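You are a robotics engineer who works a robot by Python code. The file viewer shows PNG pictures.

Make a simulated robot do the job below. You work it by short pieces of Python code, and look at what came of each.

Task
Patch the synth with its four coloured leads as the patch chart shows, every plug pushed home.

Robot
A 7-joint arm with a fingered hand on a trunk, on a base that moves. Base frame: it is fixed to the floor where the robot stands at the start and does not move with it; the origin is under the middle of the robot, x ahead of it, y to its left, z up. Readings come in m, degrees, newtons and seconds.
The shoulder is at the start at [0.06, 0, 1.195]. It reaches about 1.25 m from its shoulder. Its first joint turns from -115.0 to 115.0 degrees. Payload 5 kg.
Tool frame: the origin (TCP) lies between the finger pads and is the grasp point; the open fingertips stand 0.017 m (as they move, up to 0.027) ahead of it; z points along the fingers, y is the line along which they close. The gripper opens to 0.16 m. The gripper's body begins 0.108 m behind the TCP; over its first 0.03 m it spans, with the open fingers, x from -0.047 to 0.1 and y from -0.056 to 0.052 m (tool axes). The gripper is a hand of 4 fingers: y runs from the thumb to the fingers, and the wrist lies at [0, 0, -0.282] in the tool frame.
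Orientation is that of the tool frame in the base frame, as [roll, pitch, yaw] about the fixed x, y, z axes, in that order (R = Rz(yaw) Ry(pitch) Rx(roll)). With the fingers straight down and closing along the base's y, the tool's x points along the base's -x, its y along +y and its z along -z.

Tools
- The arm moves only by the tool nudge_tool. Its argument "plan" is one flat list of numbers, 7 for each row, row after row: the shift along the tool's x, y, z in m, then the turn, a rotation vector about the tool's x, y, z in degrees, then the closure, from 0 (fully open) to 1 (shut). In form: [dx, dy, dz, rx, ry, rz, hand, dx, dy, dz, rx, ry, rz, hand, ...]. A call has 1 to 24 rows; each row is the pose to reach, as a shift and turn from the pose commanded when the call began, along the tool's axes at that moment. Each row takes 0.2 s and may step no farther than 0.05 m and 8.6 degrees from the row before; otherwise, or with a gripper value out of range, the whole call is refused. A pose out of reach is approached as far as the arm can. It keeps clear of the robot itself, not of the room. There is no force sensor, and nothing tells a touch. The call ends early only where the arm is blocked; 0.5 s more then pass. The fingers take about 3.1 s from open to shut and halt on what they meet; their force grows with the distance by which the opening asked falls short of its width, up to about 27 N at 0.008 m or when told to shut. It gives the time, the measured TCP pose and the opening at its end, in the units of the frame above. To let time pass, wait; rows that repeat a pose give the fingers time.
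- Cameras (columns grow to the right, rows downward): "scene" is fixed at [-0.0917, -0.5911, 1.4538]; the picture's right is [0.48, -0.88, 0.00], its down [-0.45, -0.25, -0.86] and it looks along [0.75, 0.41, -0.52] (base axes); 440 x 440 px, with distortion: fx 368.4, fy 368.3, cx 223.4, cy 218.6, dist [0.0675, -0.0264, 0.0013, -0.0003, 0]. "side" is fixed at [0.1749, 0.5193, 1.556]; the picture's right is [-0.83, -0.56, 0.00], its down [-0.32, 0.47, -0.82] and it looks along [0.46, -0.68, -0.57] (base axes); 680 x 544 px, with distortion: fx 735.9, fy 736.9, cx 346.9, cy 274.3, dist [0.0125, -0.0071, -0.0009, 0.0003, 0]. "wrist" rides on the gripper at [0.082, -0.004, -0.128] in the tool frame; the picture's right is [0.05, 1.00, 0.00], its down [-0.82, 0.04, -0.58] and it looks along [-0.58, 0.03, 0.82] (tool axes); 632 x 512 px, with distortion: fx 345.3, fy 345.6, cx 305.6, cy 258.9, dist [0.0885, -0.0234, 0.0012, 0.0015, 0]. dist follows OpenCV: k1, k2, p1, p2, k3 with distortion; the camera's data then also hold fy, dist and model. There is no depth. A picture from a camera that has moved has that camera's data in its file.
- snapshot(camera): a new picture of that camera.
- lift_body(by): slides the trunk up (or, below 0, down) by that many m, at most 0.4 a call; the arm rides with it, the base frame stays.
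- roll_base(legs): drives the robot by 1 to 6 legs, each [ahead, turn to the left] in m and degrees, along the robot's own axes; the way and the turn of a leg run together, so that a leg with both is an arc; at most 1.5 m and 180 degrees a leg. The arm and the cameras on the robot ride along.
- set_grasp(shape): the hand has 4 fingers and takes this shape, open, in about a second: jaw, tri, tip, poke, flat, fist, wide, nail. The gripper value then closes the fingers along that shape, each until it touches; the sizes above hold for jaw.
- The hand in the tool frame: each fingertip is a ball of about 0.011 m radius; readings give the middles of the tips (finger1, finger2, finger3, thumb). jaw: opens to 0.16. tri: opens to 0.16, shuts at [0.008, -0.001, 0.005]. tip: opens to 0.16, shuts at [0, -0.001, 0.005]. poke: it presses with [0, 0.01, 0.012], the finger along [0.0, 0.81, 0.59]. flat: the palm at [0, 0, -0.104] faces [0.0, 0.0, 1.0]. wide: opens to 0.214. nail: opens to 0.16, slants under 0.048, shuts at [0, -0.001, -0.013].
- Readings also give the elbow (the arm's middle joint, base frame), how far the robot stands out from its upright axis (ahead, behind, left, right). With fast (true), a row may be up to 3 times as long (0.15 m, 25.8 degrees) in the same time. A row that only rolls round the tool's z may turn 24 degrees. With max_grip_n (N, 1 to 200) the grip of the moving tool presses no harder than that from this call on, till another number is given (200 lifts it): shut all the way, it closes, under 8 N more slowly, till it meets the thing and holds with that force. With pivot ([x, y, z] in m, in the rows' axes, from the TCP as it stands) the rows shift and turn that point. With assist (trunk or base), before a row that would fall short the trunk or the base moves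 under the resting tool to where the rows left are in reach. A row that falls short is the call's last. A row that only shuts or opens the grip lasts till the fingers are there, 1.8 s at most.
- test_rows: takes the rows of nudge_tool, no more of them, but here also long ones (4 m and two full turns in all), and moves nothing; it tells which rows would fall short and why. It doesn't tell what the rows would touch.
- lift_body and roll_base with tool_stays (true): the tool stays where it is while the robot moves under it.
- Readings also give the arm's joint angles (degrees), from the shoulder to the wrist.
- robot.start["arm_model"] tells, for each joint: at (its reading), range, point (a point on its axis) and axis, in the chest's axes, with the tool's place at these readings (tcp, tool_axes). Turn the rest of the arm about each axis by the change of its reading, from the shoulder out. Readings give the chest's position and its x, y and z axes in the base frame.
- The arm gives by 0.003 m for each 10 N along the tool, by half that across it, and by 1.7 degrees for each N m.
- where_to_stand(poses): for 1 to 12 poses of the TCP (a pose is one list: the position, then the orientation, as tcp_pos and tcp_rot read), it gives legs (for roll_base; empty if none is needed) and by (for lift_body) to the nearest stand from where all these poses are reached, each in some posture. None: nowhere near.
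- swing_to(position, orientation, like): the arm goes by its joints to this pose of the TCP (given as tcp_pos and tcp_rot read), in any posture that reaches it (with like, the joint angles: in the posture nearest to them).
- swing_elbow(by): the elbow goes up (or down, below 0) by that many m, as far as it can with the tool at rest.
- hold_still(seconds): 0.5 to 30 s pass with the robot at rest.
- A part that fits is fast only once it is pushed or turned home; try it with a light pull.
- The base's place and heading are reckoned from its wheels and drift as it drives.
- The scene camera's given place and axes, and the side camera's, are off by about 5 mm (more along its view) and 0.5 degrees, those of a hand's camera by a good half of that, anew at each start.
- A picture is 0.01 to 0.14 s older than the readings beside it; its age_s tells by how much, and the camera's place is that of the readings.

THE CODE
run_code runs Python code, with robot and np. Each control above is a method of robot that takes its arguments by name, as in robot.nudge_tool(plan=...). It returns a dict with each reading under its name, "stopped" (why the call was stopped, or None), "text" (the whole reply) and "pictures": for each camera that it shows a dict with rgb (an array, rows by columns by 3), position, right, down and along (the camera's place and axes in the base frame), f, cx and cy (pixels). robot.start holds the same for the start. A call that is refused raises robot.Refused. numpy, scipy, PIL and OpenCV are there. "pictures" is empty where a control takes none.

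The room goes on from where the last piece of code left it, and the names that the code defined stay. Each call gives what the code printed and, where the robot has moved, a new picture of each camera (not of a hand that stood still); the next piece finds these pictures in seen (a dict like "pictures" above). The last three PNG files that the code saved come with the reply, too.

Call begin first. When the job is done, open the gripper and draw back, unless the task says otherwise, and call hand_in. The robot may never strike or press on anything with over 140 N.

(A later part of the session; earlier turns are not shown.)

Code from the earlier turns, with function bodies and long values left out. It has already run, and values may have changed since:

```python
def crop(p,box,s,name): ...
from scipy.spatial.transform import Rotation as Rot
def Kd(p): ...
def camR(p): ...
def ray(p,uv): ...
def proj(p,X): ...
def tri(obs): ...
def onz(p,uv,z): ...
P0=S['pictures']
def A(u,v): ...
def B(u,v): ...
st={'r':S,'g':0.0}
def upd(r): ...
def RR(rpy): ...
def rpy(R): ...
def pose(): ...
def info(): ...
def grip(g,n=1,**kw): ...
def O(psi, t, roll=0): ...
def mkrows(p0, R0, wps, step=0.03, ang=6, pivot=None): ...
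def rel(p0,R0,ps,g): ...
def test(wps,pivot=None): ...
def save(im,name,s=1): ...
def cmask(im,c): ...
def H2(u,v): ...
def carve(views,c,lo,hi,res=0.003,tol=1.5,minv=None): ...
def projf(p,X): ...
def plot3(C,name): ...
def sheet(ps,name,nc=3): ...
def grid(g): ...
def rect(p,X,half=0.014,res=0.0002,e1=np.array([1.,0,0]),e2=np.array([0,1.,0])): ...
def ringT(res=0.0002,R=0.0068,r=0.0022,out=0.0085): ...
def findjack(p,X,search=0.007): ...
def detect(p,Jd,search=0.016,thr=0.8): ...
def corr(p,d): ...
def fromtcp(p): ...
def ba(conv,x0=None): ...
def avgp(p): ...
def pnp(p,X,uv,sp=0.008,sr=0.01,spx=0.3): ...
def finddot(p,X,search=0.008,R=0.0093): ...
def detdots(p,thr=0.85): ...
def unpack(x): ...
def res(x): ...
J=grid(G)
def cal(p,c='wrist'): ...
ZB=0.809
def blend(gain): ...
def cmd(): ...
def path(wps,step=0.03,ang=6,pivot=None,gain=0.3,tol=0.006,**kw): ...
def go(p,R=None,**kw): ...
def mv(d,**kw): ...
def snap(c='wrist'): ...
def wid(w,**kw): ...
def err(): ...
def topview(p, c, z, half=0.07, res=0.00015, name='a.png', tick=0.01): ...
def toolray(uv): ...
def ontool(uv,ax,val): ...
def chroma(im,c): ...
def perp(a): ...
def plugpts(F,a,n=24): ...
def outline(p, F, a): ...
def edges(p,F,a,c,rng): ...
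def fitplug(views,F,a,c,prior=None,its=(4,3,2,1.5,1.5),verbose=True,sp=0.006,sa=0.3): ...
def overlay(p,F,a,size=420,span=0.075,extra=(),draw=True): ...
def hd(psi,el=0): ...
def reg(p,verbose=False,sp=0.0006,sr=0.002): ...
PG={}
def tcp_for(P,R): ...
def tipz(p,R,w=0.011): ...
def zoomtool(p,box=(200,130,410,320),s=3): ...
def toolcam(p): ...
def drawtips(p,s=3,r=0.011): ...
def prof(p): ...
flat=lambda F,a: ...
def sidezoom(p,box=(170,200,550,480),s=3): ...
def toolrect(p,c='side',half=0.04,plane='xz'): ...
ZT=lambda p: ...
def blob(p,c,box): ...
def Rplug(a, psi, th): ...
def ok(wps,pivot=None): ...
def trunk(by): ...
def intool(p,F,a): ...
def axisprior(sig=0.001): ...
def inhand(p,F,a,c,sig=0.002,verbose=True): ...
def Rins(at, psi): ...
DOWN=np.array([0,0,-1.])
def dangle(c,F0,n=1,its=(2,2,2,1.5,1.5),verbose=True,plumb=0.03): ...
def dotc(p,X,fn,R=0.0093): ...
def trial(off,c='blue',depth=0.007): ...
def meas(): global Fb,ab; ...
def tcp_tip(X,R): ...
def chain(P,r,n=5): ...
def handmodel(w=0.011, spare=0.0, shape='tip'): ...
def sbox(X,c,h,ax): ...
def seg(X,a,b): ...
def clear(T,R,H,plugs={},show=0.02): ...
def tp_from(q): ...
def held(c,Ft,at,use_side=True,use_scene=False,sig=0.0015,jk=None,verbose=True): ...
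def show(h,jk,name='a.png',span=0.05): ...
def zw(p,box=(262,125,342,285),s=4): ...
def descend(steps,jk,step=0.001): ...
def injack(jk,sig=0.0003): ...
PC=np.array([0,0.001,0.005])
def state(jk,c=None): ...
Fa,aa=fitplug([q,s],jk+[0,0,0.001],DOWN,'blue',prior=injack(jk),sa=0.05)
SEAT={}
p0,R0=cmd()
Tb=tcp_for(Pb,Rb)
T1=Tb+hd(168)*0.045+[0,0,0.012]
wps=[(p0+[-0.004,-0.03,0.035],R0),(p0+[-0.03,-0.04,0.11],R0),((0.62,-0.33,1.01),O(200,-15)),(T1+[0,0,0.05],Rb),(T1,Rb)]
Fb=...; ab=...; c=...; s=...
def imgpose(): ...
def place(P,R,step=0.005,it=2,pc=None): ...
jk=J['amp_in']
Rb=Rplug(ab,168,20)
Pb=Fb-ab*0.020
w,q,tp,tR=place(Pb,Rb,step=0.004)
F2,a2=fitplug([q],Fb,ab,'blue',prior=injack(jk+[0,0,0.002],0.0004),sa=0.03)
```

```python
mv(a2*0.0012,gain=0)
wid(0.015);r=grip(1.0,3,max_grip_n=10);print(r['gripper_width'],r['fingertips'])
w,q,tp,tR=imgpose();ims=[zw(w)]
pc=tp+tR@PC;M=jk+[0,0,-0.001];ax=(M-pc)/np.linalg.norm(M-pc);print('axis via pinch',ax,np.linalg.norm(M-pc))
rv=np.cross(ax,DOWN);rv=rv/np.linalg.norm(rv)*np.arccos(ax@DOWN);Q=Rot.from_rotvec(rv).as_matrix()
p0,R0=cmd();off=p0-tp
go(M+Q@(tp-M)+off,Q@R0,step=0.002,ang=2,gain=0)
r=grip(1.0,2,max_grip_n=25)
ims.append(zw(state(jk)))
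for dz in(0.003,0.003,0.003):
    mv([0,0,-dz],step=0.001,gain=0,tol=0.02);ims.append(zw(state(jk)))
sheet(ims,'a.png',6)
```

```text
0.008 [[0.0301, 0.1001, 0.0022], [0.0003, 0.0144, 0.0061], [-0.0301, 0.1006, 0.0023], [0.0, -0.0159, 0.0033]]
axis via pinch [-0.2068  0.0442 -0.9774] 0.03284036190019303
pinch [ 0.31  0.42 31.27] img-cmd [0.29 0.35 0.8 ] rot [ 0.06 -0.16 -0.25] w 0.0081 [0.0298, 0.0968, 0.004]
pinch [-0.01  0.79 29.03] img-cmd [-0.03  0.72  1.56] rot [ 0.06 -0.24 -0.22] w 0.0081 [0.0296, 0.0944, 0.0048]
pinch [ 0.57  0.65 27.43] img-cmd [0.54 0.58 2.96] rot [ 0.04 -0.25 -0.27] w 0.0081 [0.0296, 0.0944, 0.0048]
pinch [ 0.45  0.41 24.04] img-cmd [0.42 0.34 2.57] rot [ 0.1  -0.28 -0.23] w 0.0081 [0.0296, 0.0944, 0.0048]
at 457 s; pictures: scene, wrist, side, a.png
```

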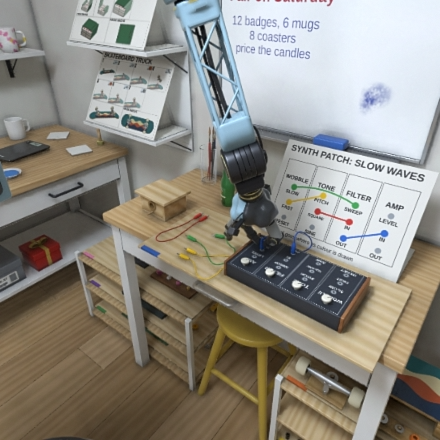

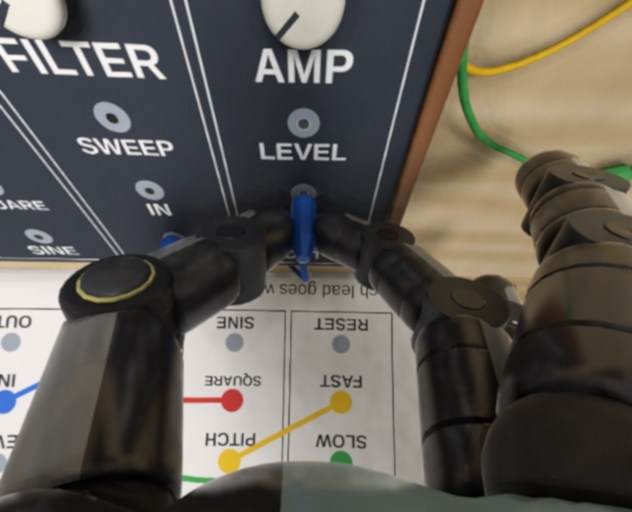

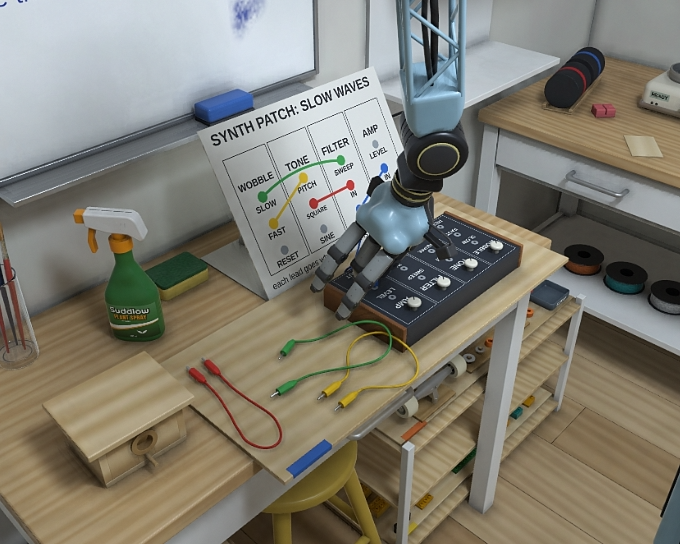

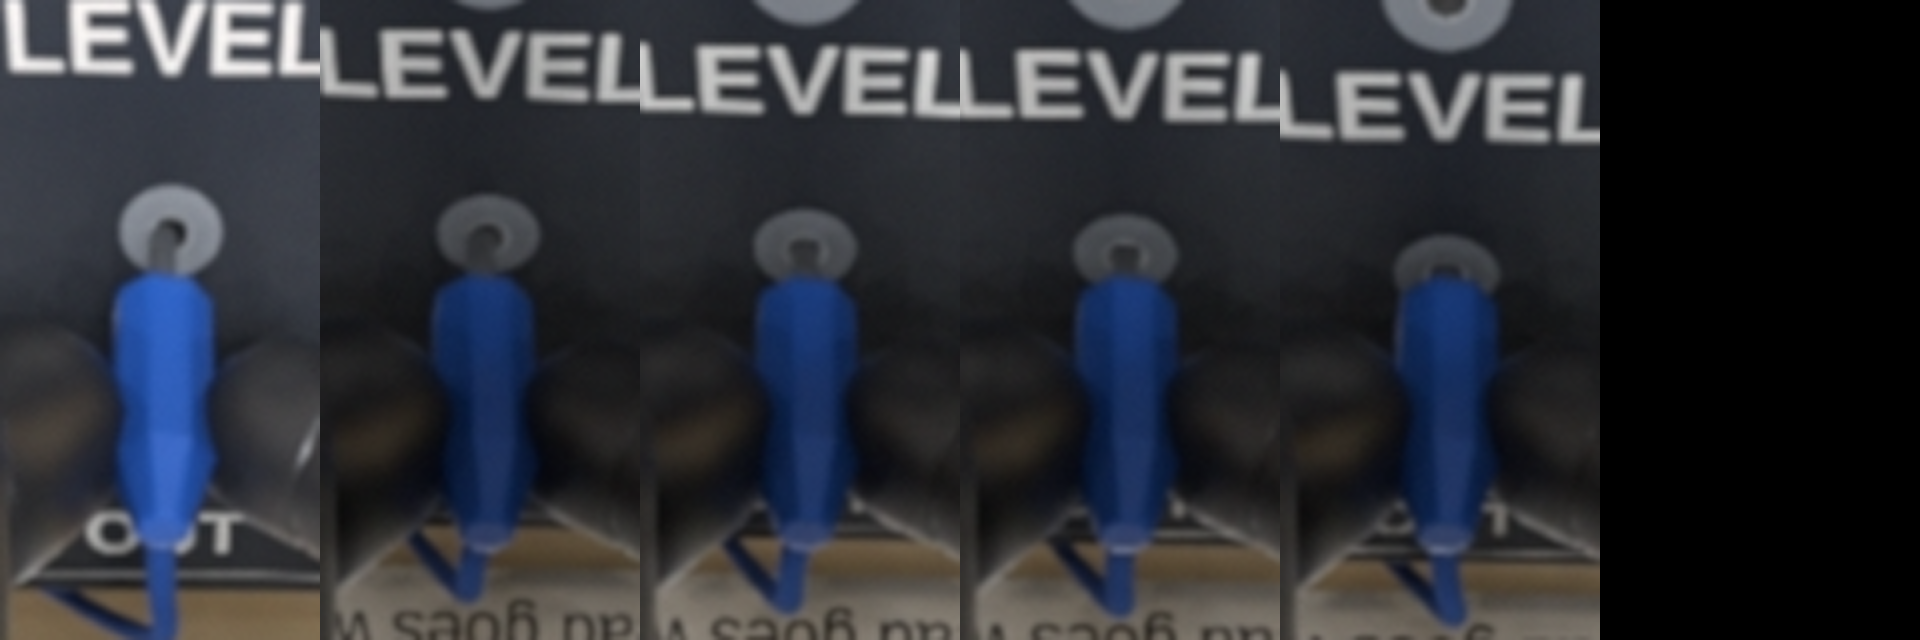

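```python
ims=[]
for dz in(0.002,0.002,0.0015,0.0015,0.0015,0.0015):
    mv([0,0,-dz],step=0.001,gain=0,tol=0.02);ims.append(zw(state(jk)))
sheet(ims,'a.png',6)
```

```text
pinch [ 0.82  0.48 23.2 ] img-cmd [0.79 0.4  3.73] rot [ 0.06 -0.31 -0.24] w 0.0079 [0.0296, 0.0944, 0.0048]
pinch [ 0.53  0.24 22.  ] img-cmd [0.5  0.17 4.53] rot [ 0.05 -0.36 -0.25] w 0.008 [0.0296, 0.0944, 0.0048]
pinch [ 0.88  0.33 19.43] img-cmd [0.84 0.26 3.46] rot [ 0.07 -0.32 -0.26] w 0.008 [0.0296, 0.0944, 0.0048]
pinch [ 0.82  0.33 18.61] img-cmd [0.79 0.26 4.13] rot [ 0.04 -0.32 -0.27] w 0.008 [0.0296, 0.0944, 0.0048]
pinch [ 0.64  0.07 17.59] img-cmd [ 0.6  -0.    4.62] rot [ 0.04 -0.35 -0.27] w 0.0083 [0.0296, 0.0944, 0.0048]
pinch [ 0.78 -0.03 17.24] img-cmd [ 0.74 -0.1   5.76] rot [ 0.03 -0.4  -0.26] w 0.0084 [0.0296, 0.0944, 0.0048]
at 461 s; pictures: scene, wrist, side, a.png
```

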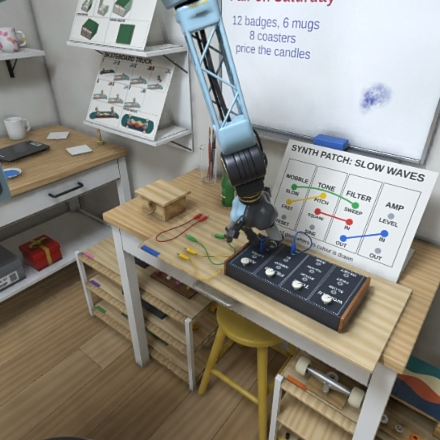

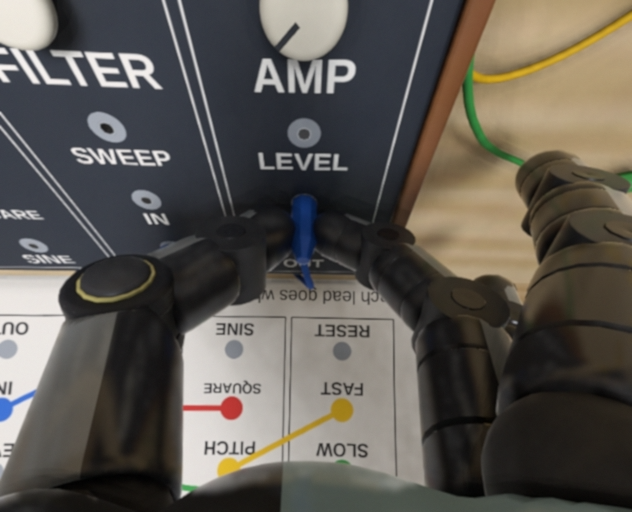

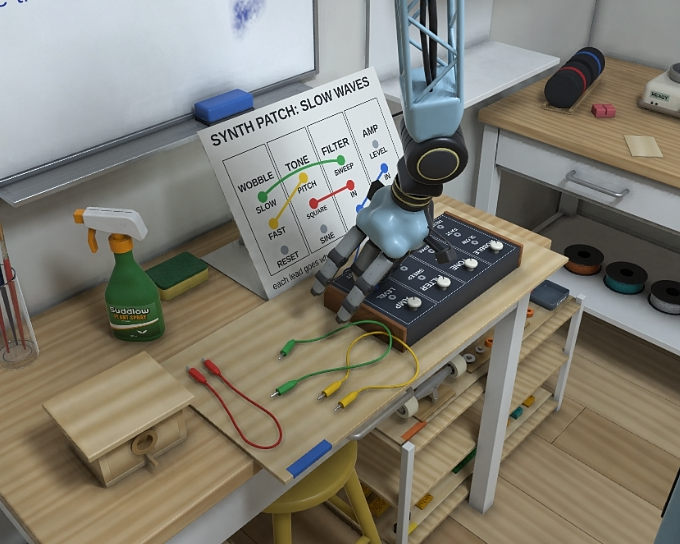

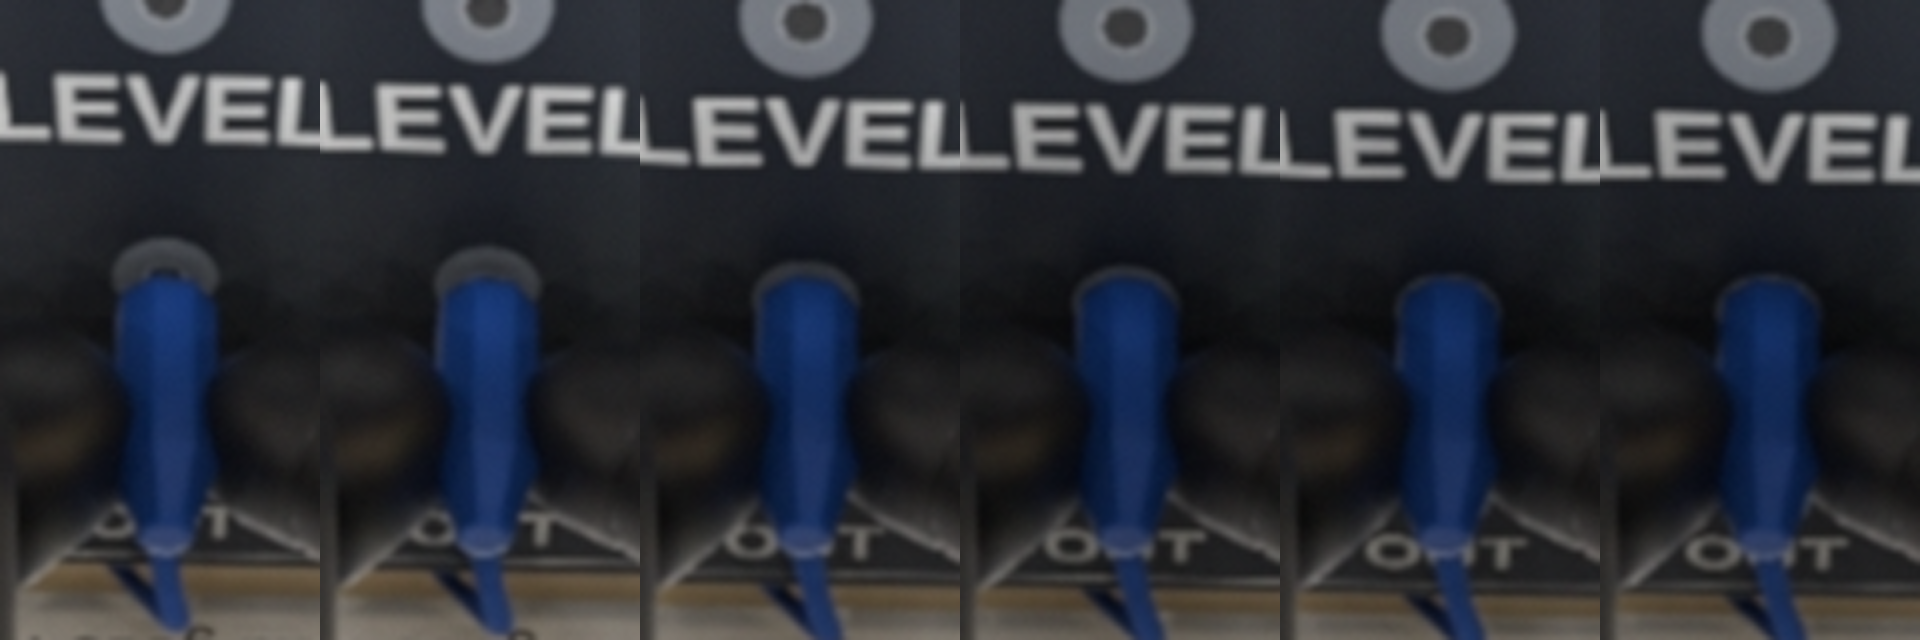

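```python
ims=[]
mv([0,0,-0.0015],step=0.001,gain=0,tol=0.02);ims.append(zw(state(jk)))
mv([0,0,0.006],step=0.002,gain=0,tol=0.02);ims.append(zw(state(jk)))
wid(0.02);ims.append(zw(state(jk)));blend(0.5)
mv(hd(168)*0.012+[0,0,0.02],step=0.004)
def gapfit(name,c,views=None,verbose=True):
    jk=J[name]
    if views is None: views=[reg(snap())]
    F,a=fitplug(views,jk+[0,0,0.001],DOWN,c,prior=lambda F,a:np.r_[(F-jk)[:2]/0.00005,a[:2]/0.001],verbose=False)
    if verbose: print(name,'gap %.2f'%((F[2]-jk[2])*1000),'xy',np.round((F-jk)[:2]*1000,2))
    return F,a,views
Fb,ab,vs=gapfit('amp_in','blue');ims.append(zw(vs[0]))
s=cal(snap('side'),'side');c=cal(snap('scene'),'scene');gapfit('amp_in','blue',[s]);gapfit('fil_out','blue',[c])
sheet(ims,'a.png',6);sheet([overlay(vs[0],Fb,ab,600,0.06,draw=False),overlay(vs[0],Fb,ab,600,0.06)],'b.png',2)
```

```text
pinch [ 0.87 -0.09 17.08] img-cmd [ 0.82 -0.15  7.11] rot [ 0.   -0.42 -0.28] w 0.0086 [0.0296, 0.0944, 0.0048]
pinch [ 0.7   0.04 17.89] img-cmd [ 0.67 -0.04  1.92] rot [ 0.1  -0.24 -0.26] w 0.0083 [0.0296, 0.0944, 0.0048]
pinch [-0.06  0.38 16.91] img-cmd [-0.09  0.32  0.94] rot [-0.02 -0.18 -0.28] w 0.0205 [0.0301, 0.1144, -0.0067]
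amp_in gap 0.89 xy [0.01 0.06]
amp_in gap 1.05 xy [-0. -0.]
fil_out gap 4.52 xy [-0.    0.01]
at 466 s; pictures: scene, wrist, side, a.png, b.png
```

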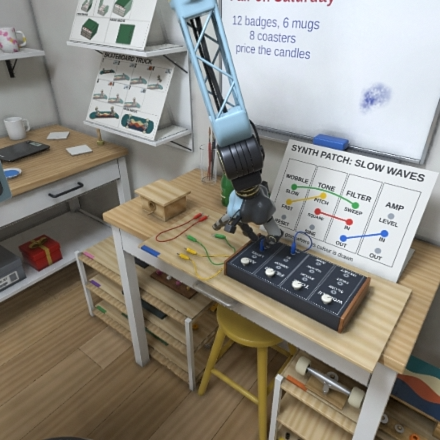

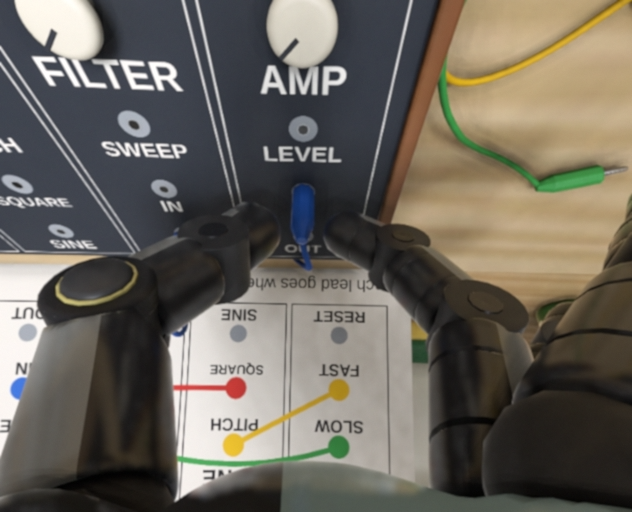

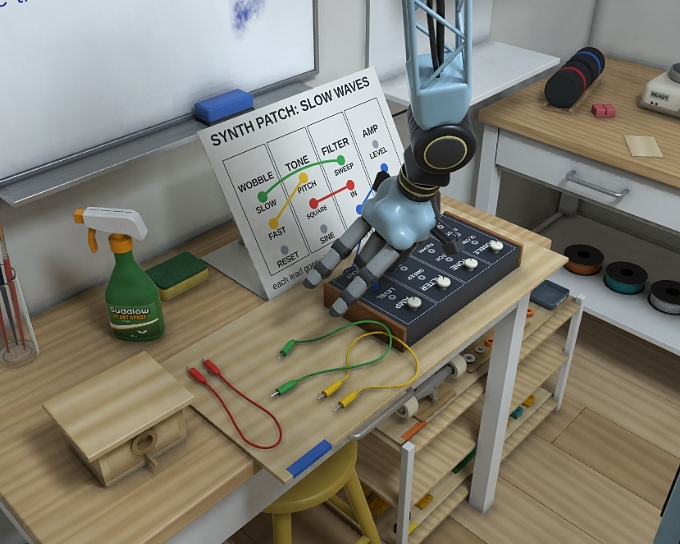

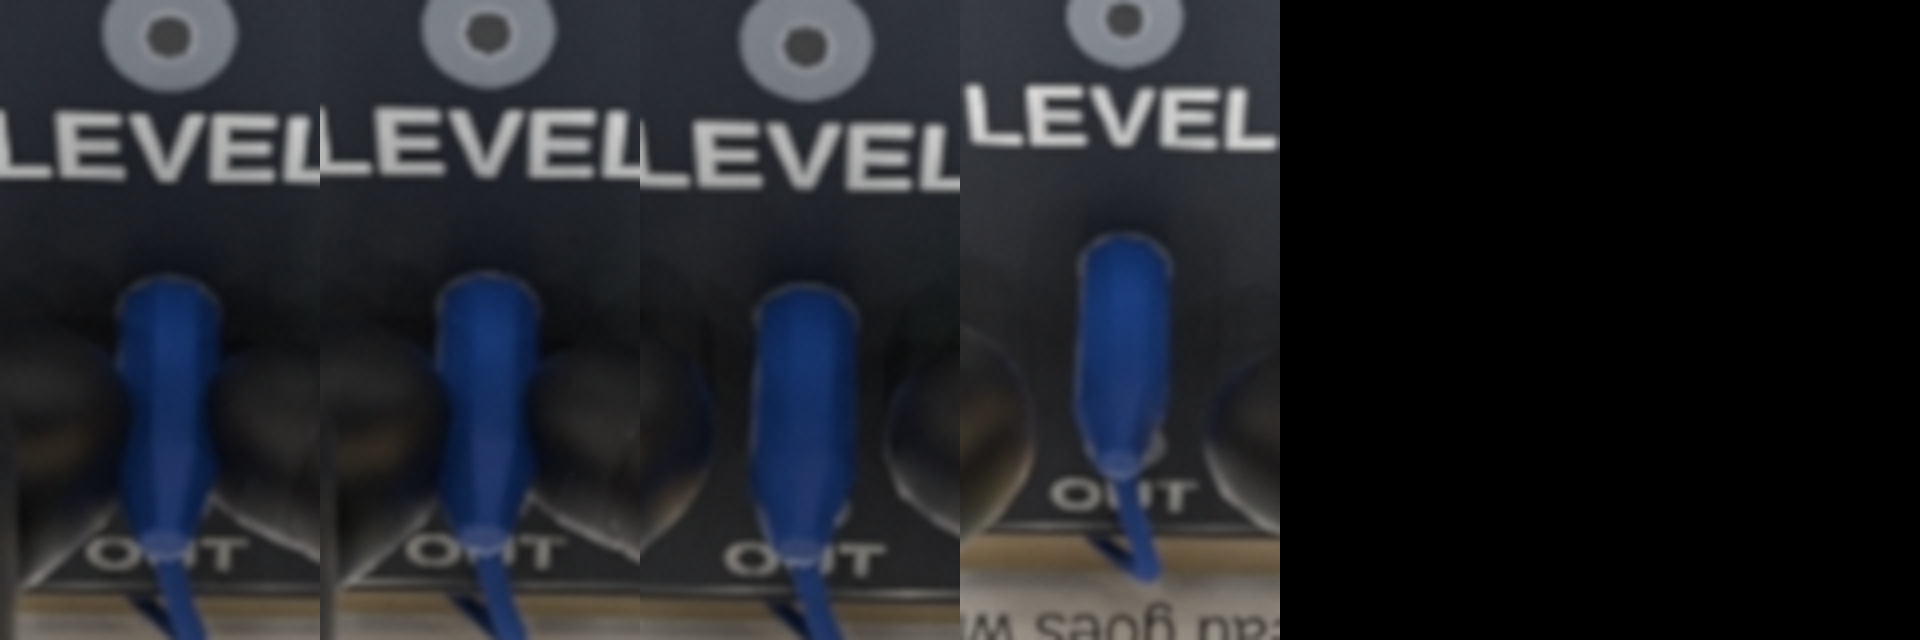

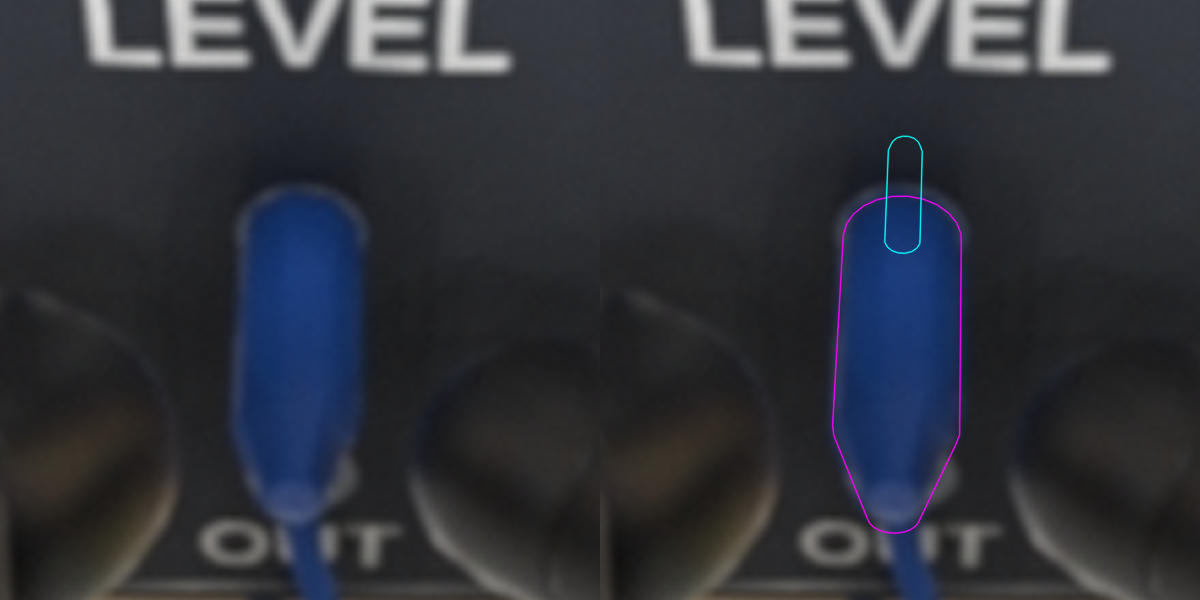

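```python
SEAT['amp_in']=(J['amp_in'].copy(),DOWN);SEAT['fil_out']=(J['fil_out'].copy(),DOWN)
jk=J['fil_out']
def scan(name,th,hts=0.021,psis=range(100,300,10),ign=()):
    pl={k:v for k,v in SEAT.items() if k!=name and k not in ign}
    for psi in psis:
        Rr=O(psi,-th);Tt=tcp_for(J[name]+[0,0,hts],Rr)
        print(psi,'|',clear(Tt,Rr,handmodel(0.009,1),pl,0.012),'|',clear(Tt,Rr,handmodel(0.02,0),pl,0.012))
scan('fil_out',12,psis=[140,150,160,190,200,225,255,260,265])
p0,R0=cmd();R=O(260,-13);Pp=jk+[0,0,0.0225]
T1=tcp_for(Pp,R)+hd(260)*0.035+[0,0,0.02]
wps=[(p0+hd(168)*0.03+[0,0,0.03],R0),((0.62,-0.33,1.0),O(190,-20)),((0.65,-0.42,0.99),O(260,-25)),(T1+[0,-0.01,0.03],O(260,-25)),(T1,R)]
if ok(wps+[(tcp_for(Pp,R),R)]):
    path(wps,step=0.02);info()
```

```text
140 | synth:3(sp1) | synth:6(thumb)
150 | synth:3(sp1) | synth:6(thumb)
160 | synth:3(sp1) amp_in:12(sp1) | synth:6(thumb)
190 | synth:3(sp1) amp_in:3(sp1) | synth:6(thumb)
200 | synth:3(sp1) amp_in:8(sp3) | synth:6(thumb)
225 | synth:3(sp1) amp_in:3(sp3) | synth:6(thumb) knobA:12(sp1)
255 | synth:3(sp1) knobF:7(sp1) | synth:6(thumb) knobF:7(sp1)
260 | synth:3(sp1) | synth:6(thumb)
265 | synth:3(sp1) knobF:10(sp3) | synth:6(thumb)
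t 472.1 pos [0.6978, -0.4175, 0.9019] rot [179.9, 13.0, -100.1] w 0.0209 q [23.3, 72.9, -24.0, 73.9, -132.9, -51.4, -57.4] elbow [0.4997, -0.2092, 1.5024] chest z 1.3946
at 472 s; pictures: scene, wrist, side
```

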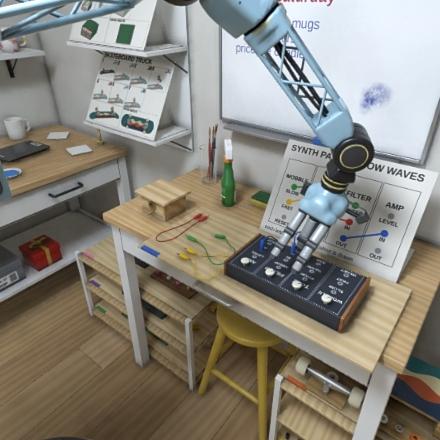

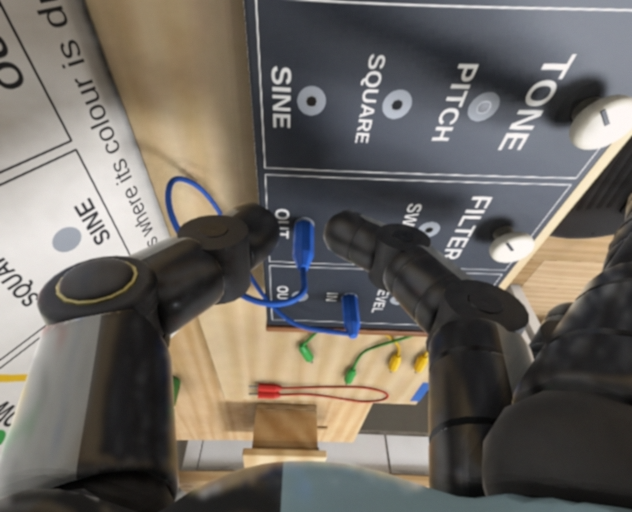

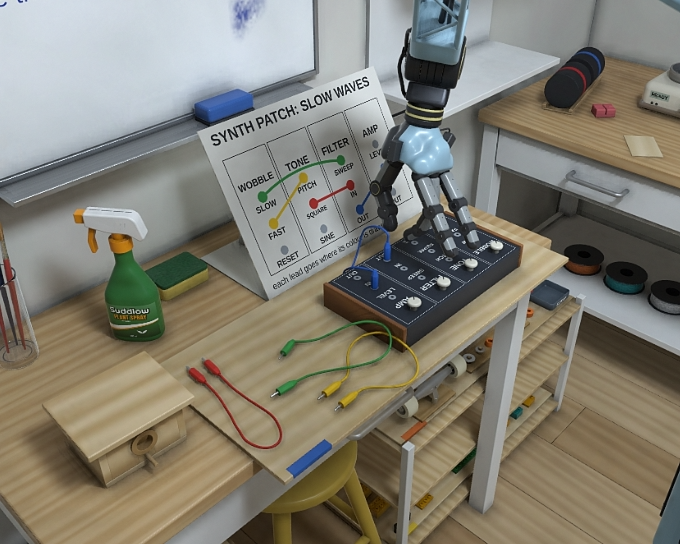

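```python
def pushhome(jk,steps,stop=0.0062):
    ims=[];z=[]
    w,q,tp,tR=imgpose();d0=(tp-cmd()[0])[2]
    for dz in steps:
        mv([0,0,-dz],step=0.001,gain=0,tol=0.02);w,q,tp,tR=imgpose();d=tp-cmd()[0];ims.append(zw(w))
        print('pinch',np.round((tp+tR@PC-jk)*1000,2),'img-cmd',np.round(d*1000,2),'rot',np.round(np.degrees(Rot.from_matrix(tR@cmd()[1].T).as_rotvec()),2),'w',st['r']['gripper_width'])
        if d[2]>stop: break
    return ims
go(tcp_for(Pp,R)+hd(260)*0.015+[0,0,0.004],R,step=0.005,gain=0)
w,q,tp,tR=place(Pp,R,step=0.003)
wid(0.015);r=grip(1.0,3,max_grip_n=25);print(r['gripper_width'],r['fingertips'])
ims=[zw(w),zw(state(jk))]+pushhome(jk,[0.002,0.002,0.0015,0.0015,0.0015,0.0015],0.0068)
sheet(ims,'a.png',8)
```

```text
place err [-0.78  0.68 -0.62]
place err [-0.44  0.3  -0.43]
0.0126 [[0.03, 0.0982, 0.0028], [-0.0002, 0.0129, 0.0044], [-0.0292, 0.1048, 0.0007], [-0.0007, -0.0159, 0.0014]]
pinch [ 0.04 -0.27 22.58] img-cmd [ 0.83 -0.95  0.7 ] rot [ 0.09  0.1  -0.05] w 0.0126 [0.03, 0.0982, 0.0028]
pinch [-0.02 -0.24 22.27] img-cmd [ 0.77 -0.92  2.39] rot [ 0.11  0.1  -0.04] w 0.0126
pinch [-0.04 -0.33 21.33] img-cmd [ 0.75 -1.02  3.44] rot [ 0.16  0.1  -0.1 ] w 0.0126
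pinch [ 0.03 -0.33 19.71] img-cmd [ 0.83 -1.03  3.33] rot [ 0.25  0.18 -0.06] w 0.0126
pinch [-0.1  -0.06 19.34] img-cmd [ 0.69 -0.76  4.46] rot [ 0.23  0.16 -0.07] w 0.0126
pinch [ 0.01 -0.07 19.18] img-cmd [ 0.8  -0.76  5.8 ] rot [ 0.14  0.16 -0.06] w 0.0127
pinch [-0.01  0.05 18.88] img-cmd [ 0.78 -0.64  6.99] rot [ 0.07  0.09 -0.08] w 0.0127
at 483 s; pictures: scene, wrist, side
```

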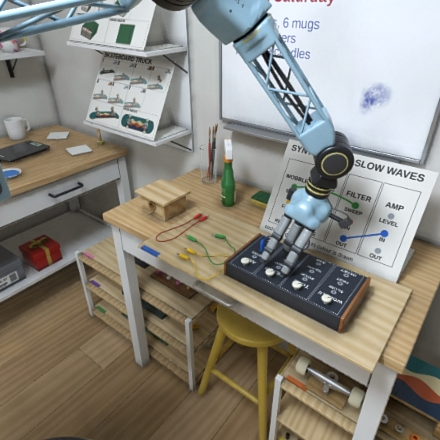

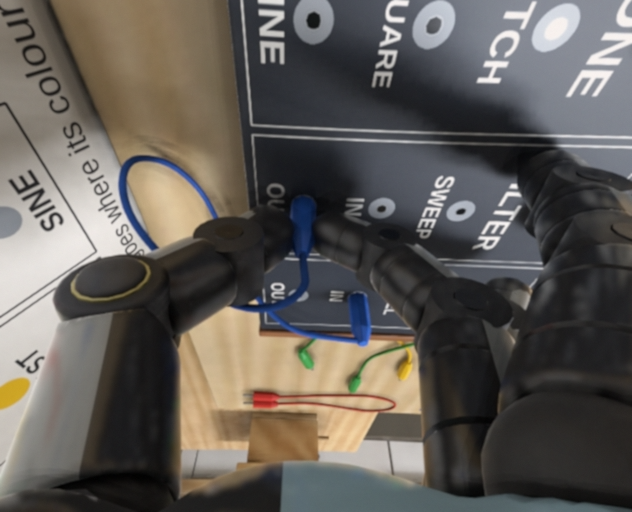

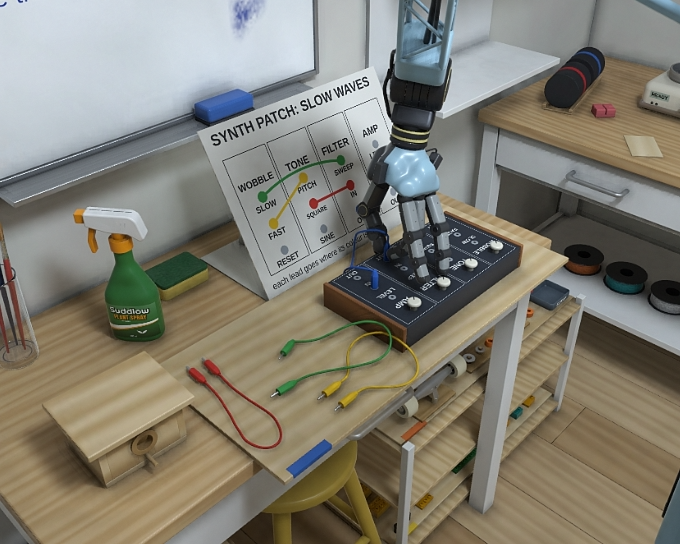

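```python
sheet(ims,'b.png',4)
mv([0,0,0.0055],step=0.002,gain=0,tol=0.02);wid(0.02);blend(0.5)
mv([0,0,0.008],step=0.004);mv(hd(260)*0.015+[0,0,0.008],step=0.005)
Fa,aa,vs=gapfit('fil_out','blue');gapfit('amp_in','blue',vs)
sheet([overlay(vs[0],Fa,aa,600,0.06,draw=False),overlay(vs[0],Fb,ab,600,0.06,draw=False)],'a.png',2)
p0,R0=cmd()
path([(p0+hd(260)*0.03+[0,0,0.04],R0),((0.64,-0.40,1.02),O(220,-10)),((0.66,-0.15,1.0),O(170,15))],step=0.02);info()
```

```text
fil_out gap 0.68 xy [ 0.22 -0.01]
amp_in gap 1.05 xy [ 0.02 -0.  ]
t 492.1 pos [0.6581, -0.1507, 0.9995] rot [-180.0, -14.9, 170.3] w 0.0202 q [-19.6, 67.2, -48.3, 97.2, -127.3, -59.4, 47.8] elbow [0.5148, 0.1272, 1.5613] chest z 1.3952
at 492 s; pictures: scene, wrist, side, b.png, a.png
```

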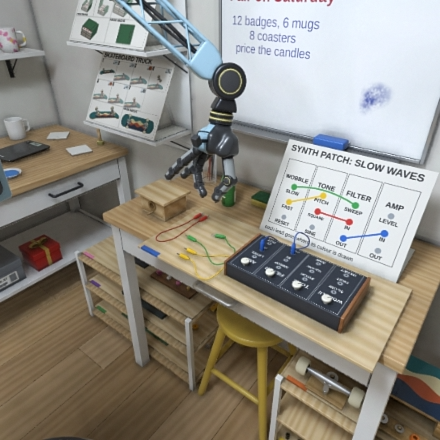

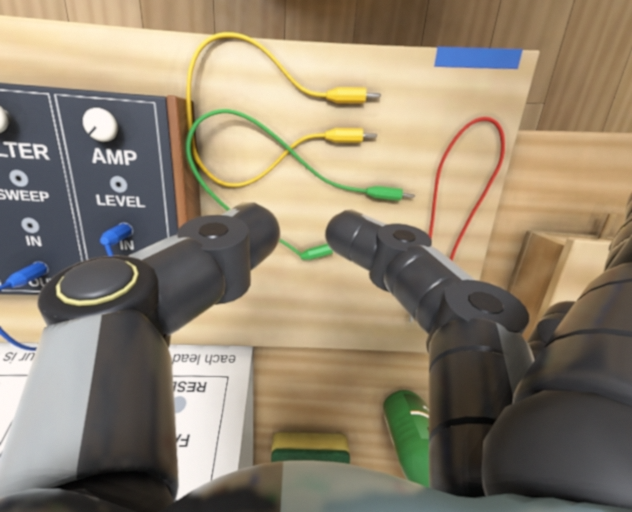

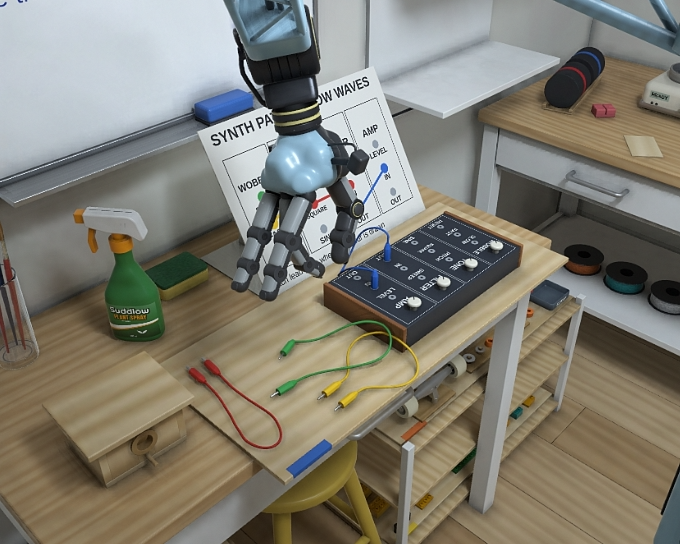

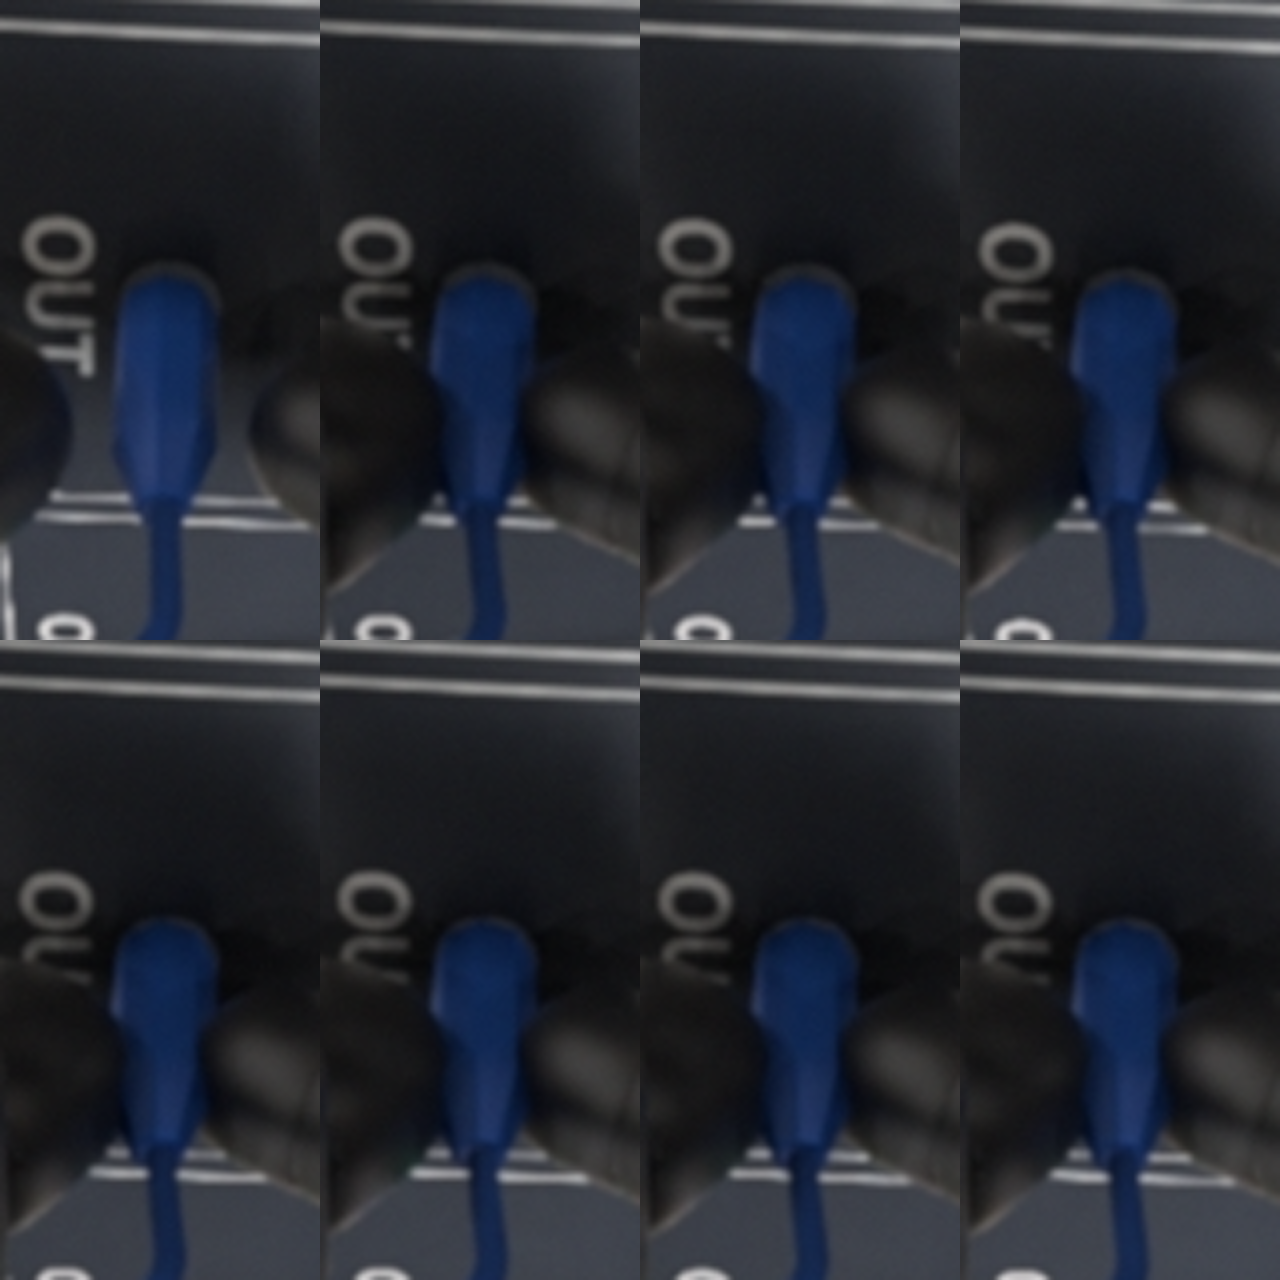

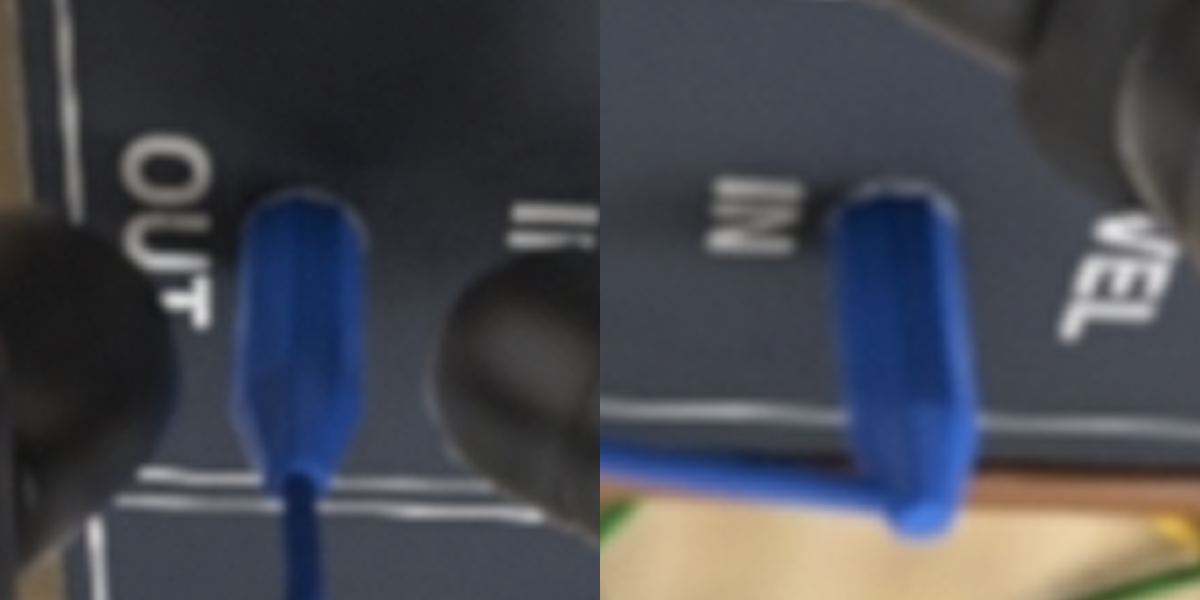

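```python
wps=[((0.76,-0.06,0.95),O(166,5)),((0.79,-0.04,0.90),O(166,5))]
if ok(wps): path(wps)
w=snap();s=snap('side');q=cal(w);info()
def locate(name,c,views,its=(8,6,4,3,2,1.5),guess=None):
    PG[name]=fitplug(views,*(guess or PG[name]),c,prior=flat,its=its);return PG[name]
topview(q,(0.76,-0.02),ZB+0.005,0.09,0.00018,'a.png')
save(w,'b.png',2)
```

```text
t 494.1 pos [0.7899, -0.0373, 0.901] rot [179.9, -5.4, 165.9] w 0.0202 q [-23.4, 77.8, -44.0, 81.0, -118.1, -53.4, 63.2] elbow [0.526, 0.1673, 1.4718] chest z 1.3968
at 494 s; pictures: scene, wrist, side, a.png, b.png
```

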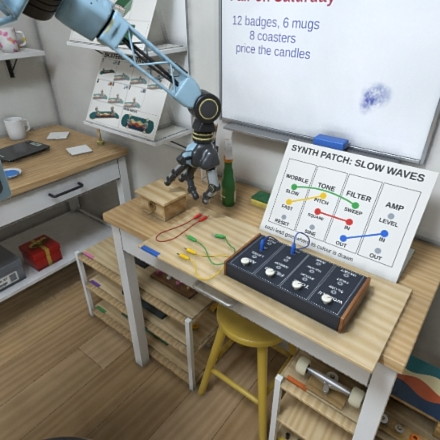

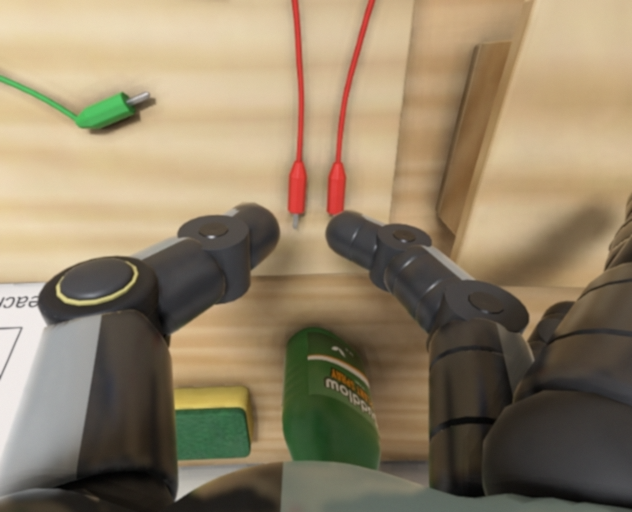

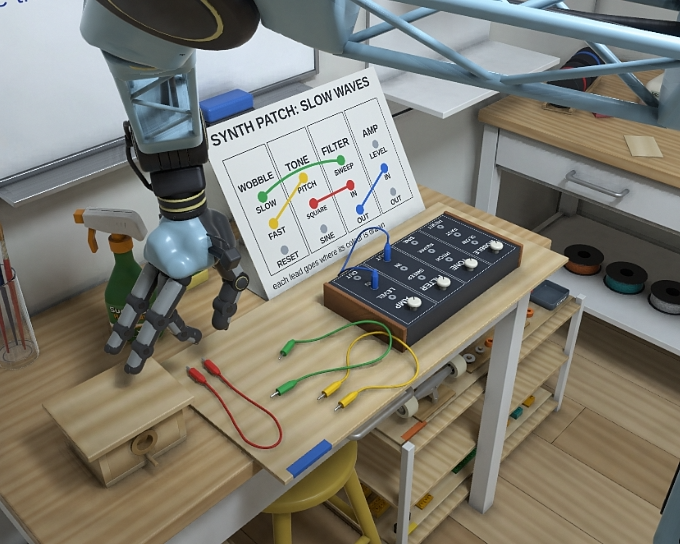

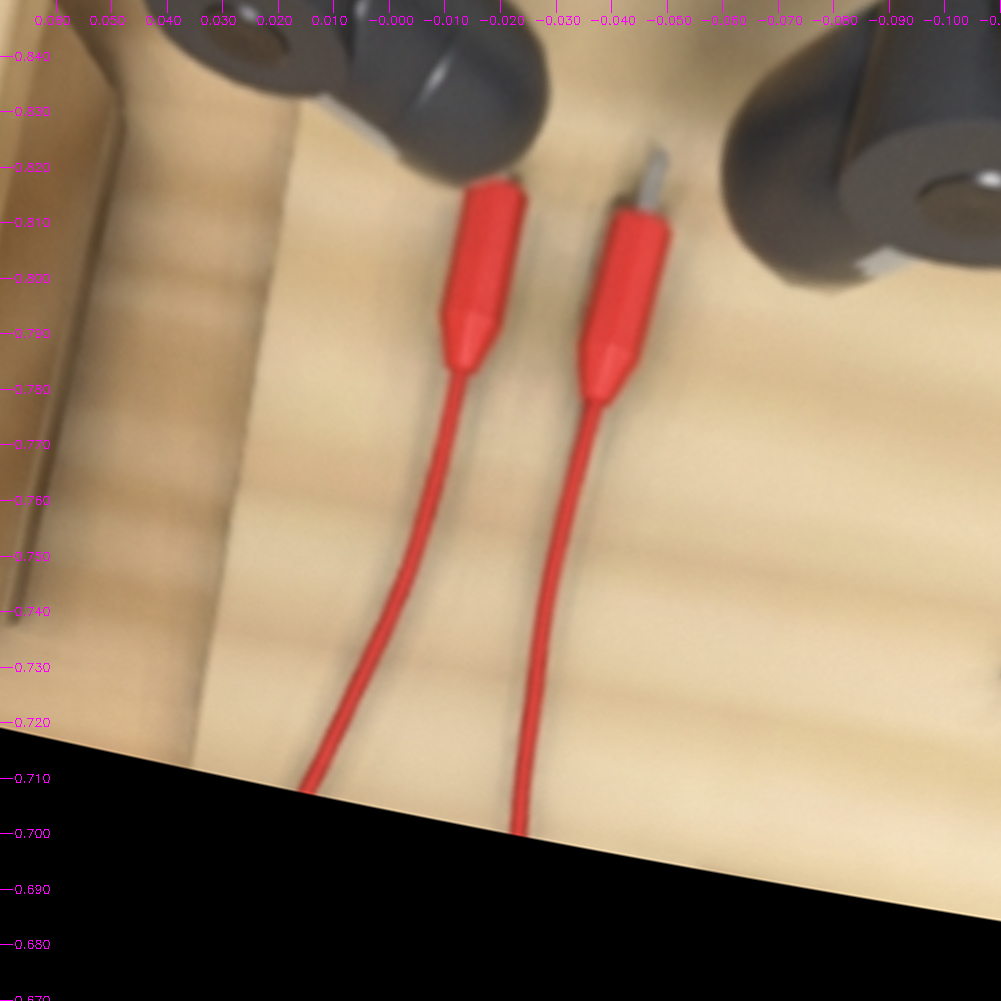

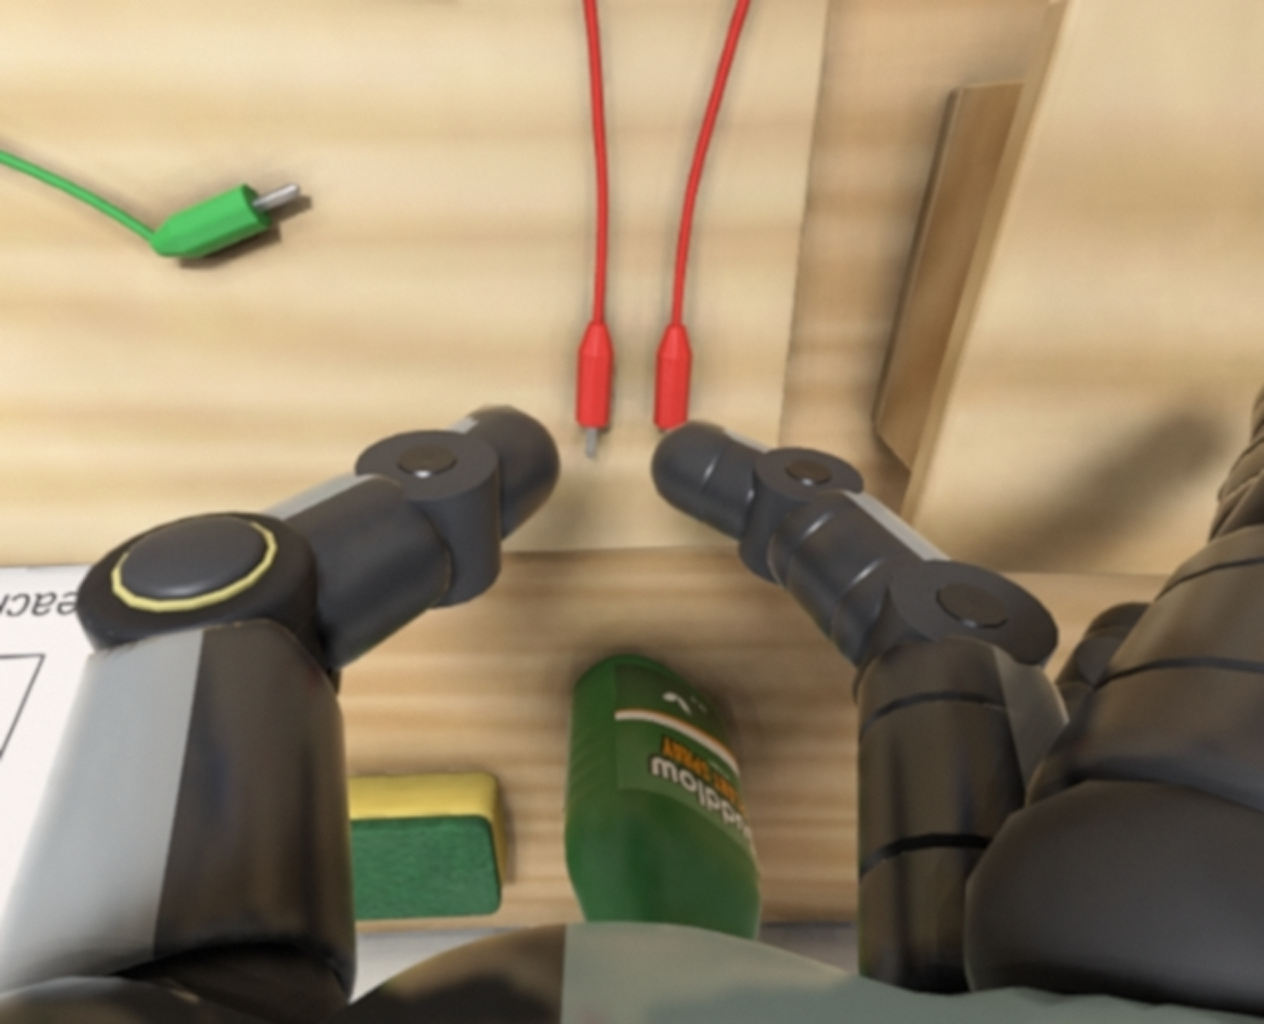

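```python
locate('red1','red',[q,cal(s,'side')],guess=(np.array([0.817,-0.019,0.8147]),hd(-10)),its=(3,3,2,1.5))
locate('red2','red',[q,cal(s,'side')],its=(3,3,2,1.5))
mv([0,0,0.08])
s=snap('side');c=snap('scene')
save(sidezoom(s,(0,190,260,500),4),'a.png');save(sidezoom(P0['scene'],(120,120,280,240),7),'b.png')
```

```text
red F [ 0.8145 -0.02    0.8147] a [ 0.9731 -0.2139 -0.0852] psi -12.4 el -4.9 med 0.3 n [40, 43] sd [0.17 0.14 0.1 ] [0.5 1. ]
red F [ 0.8087 -0.0458  0.8147] a [ 0.958  -0.2722 -0.0898] psi -15.9 el -5.2 med 0.25 n [43, 43] sd [0.16 0.14 0.1 ] [0.4 1.1]
at 495 s; pictures: scene, wrist, side, a.png, b.png
```

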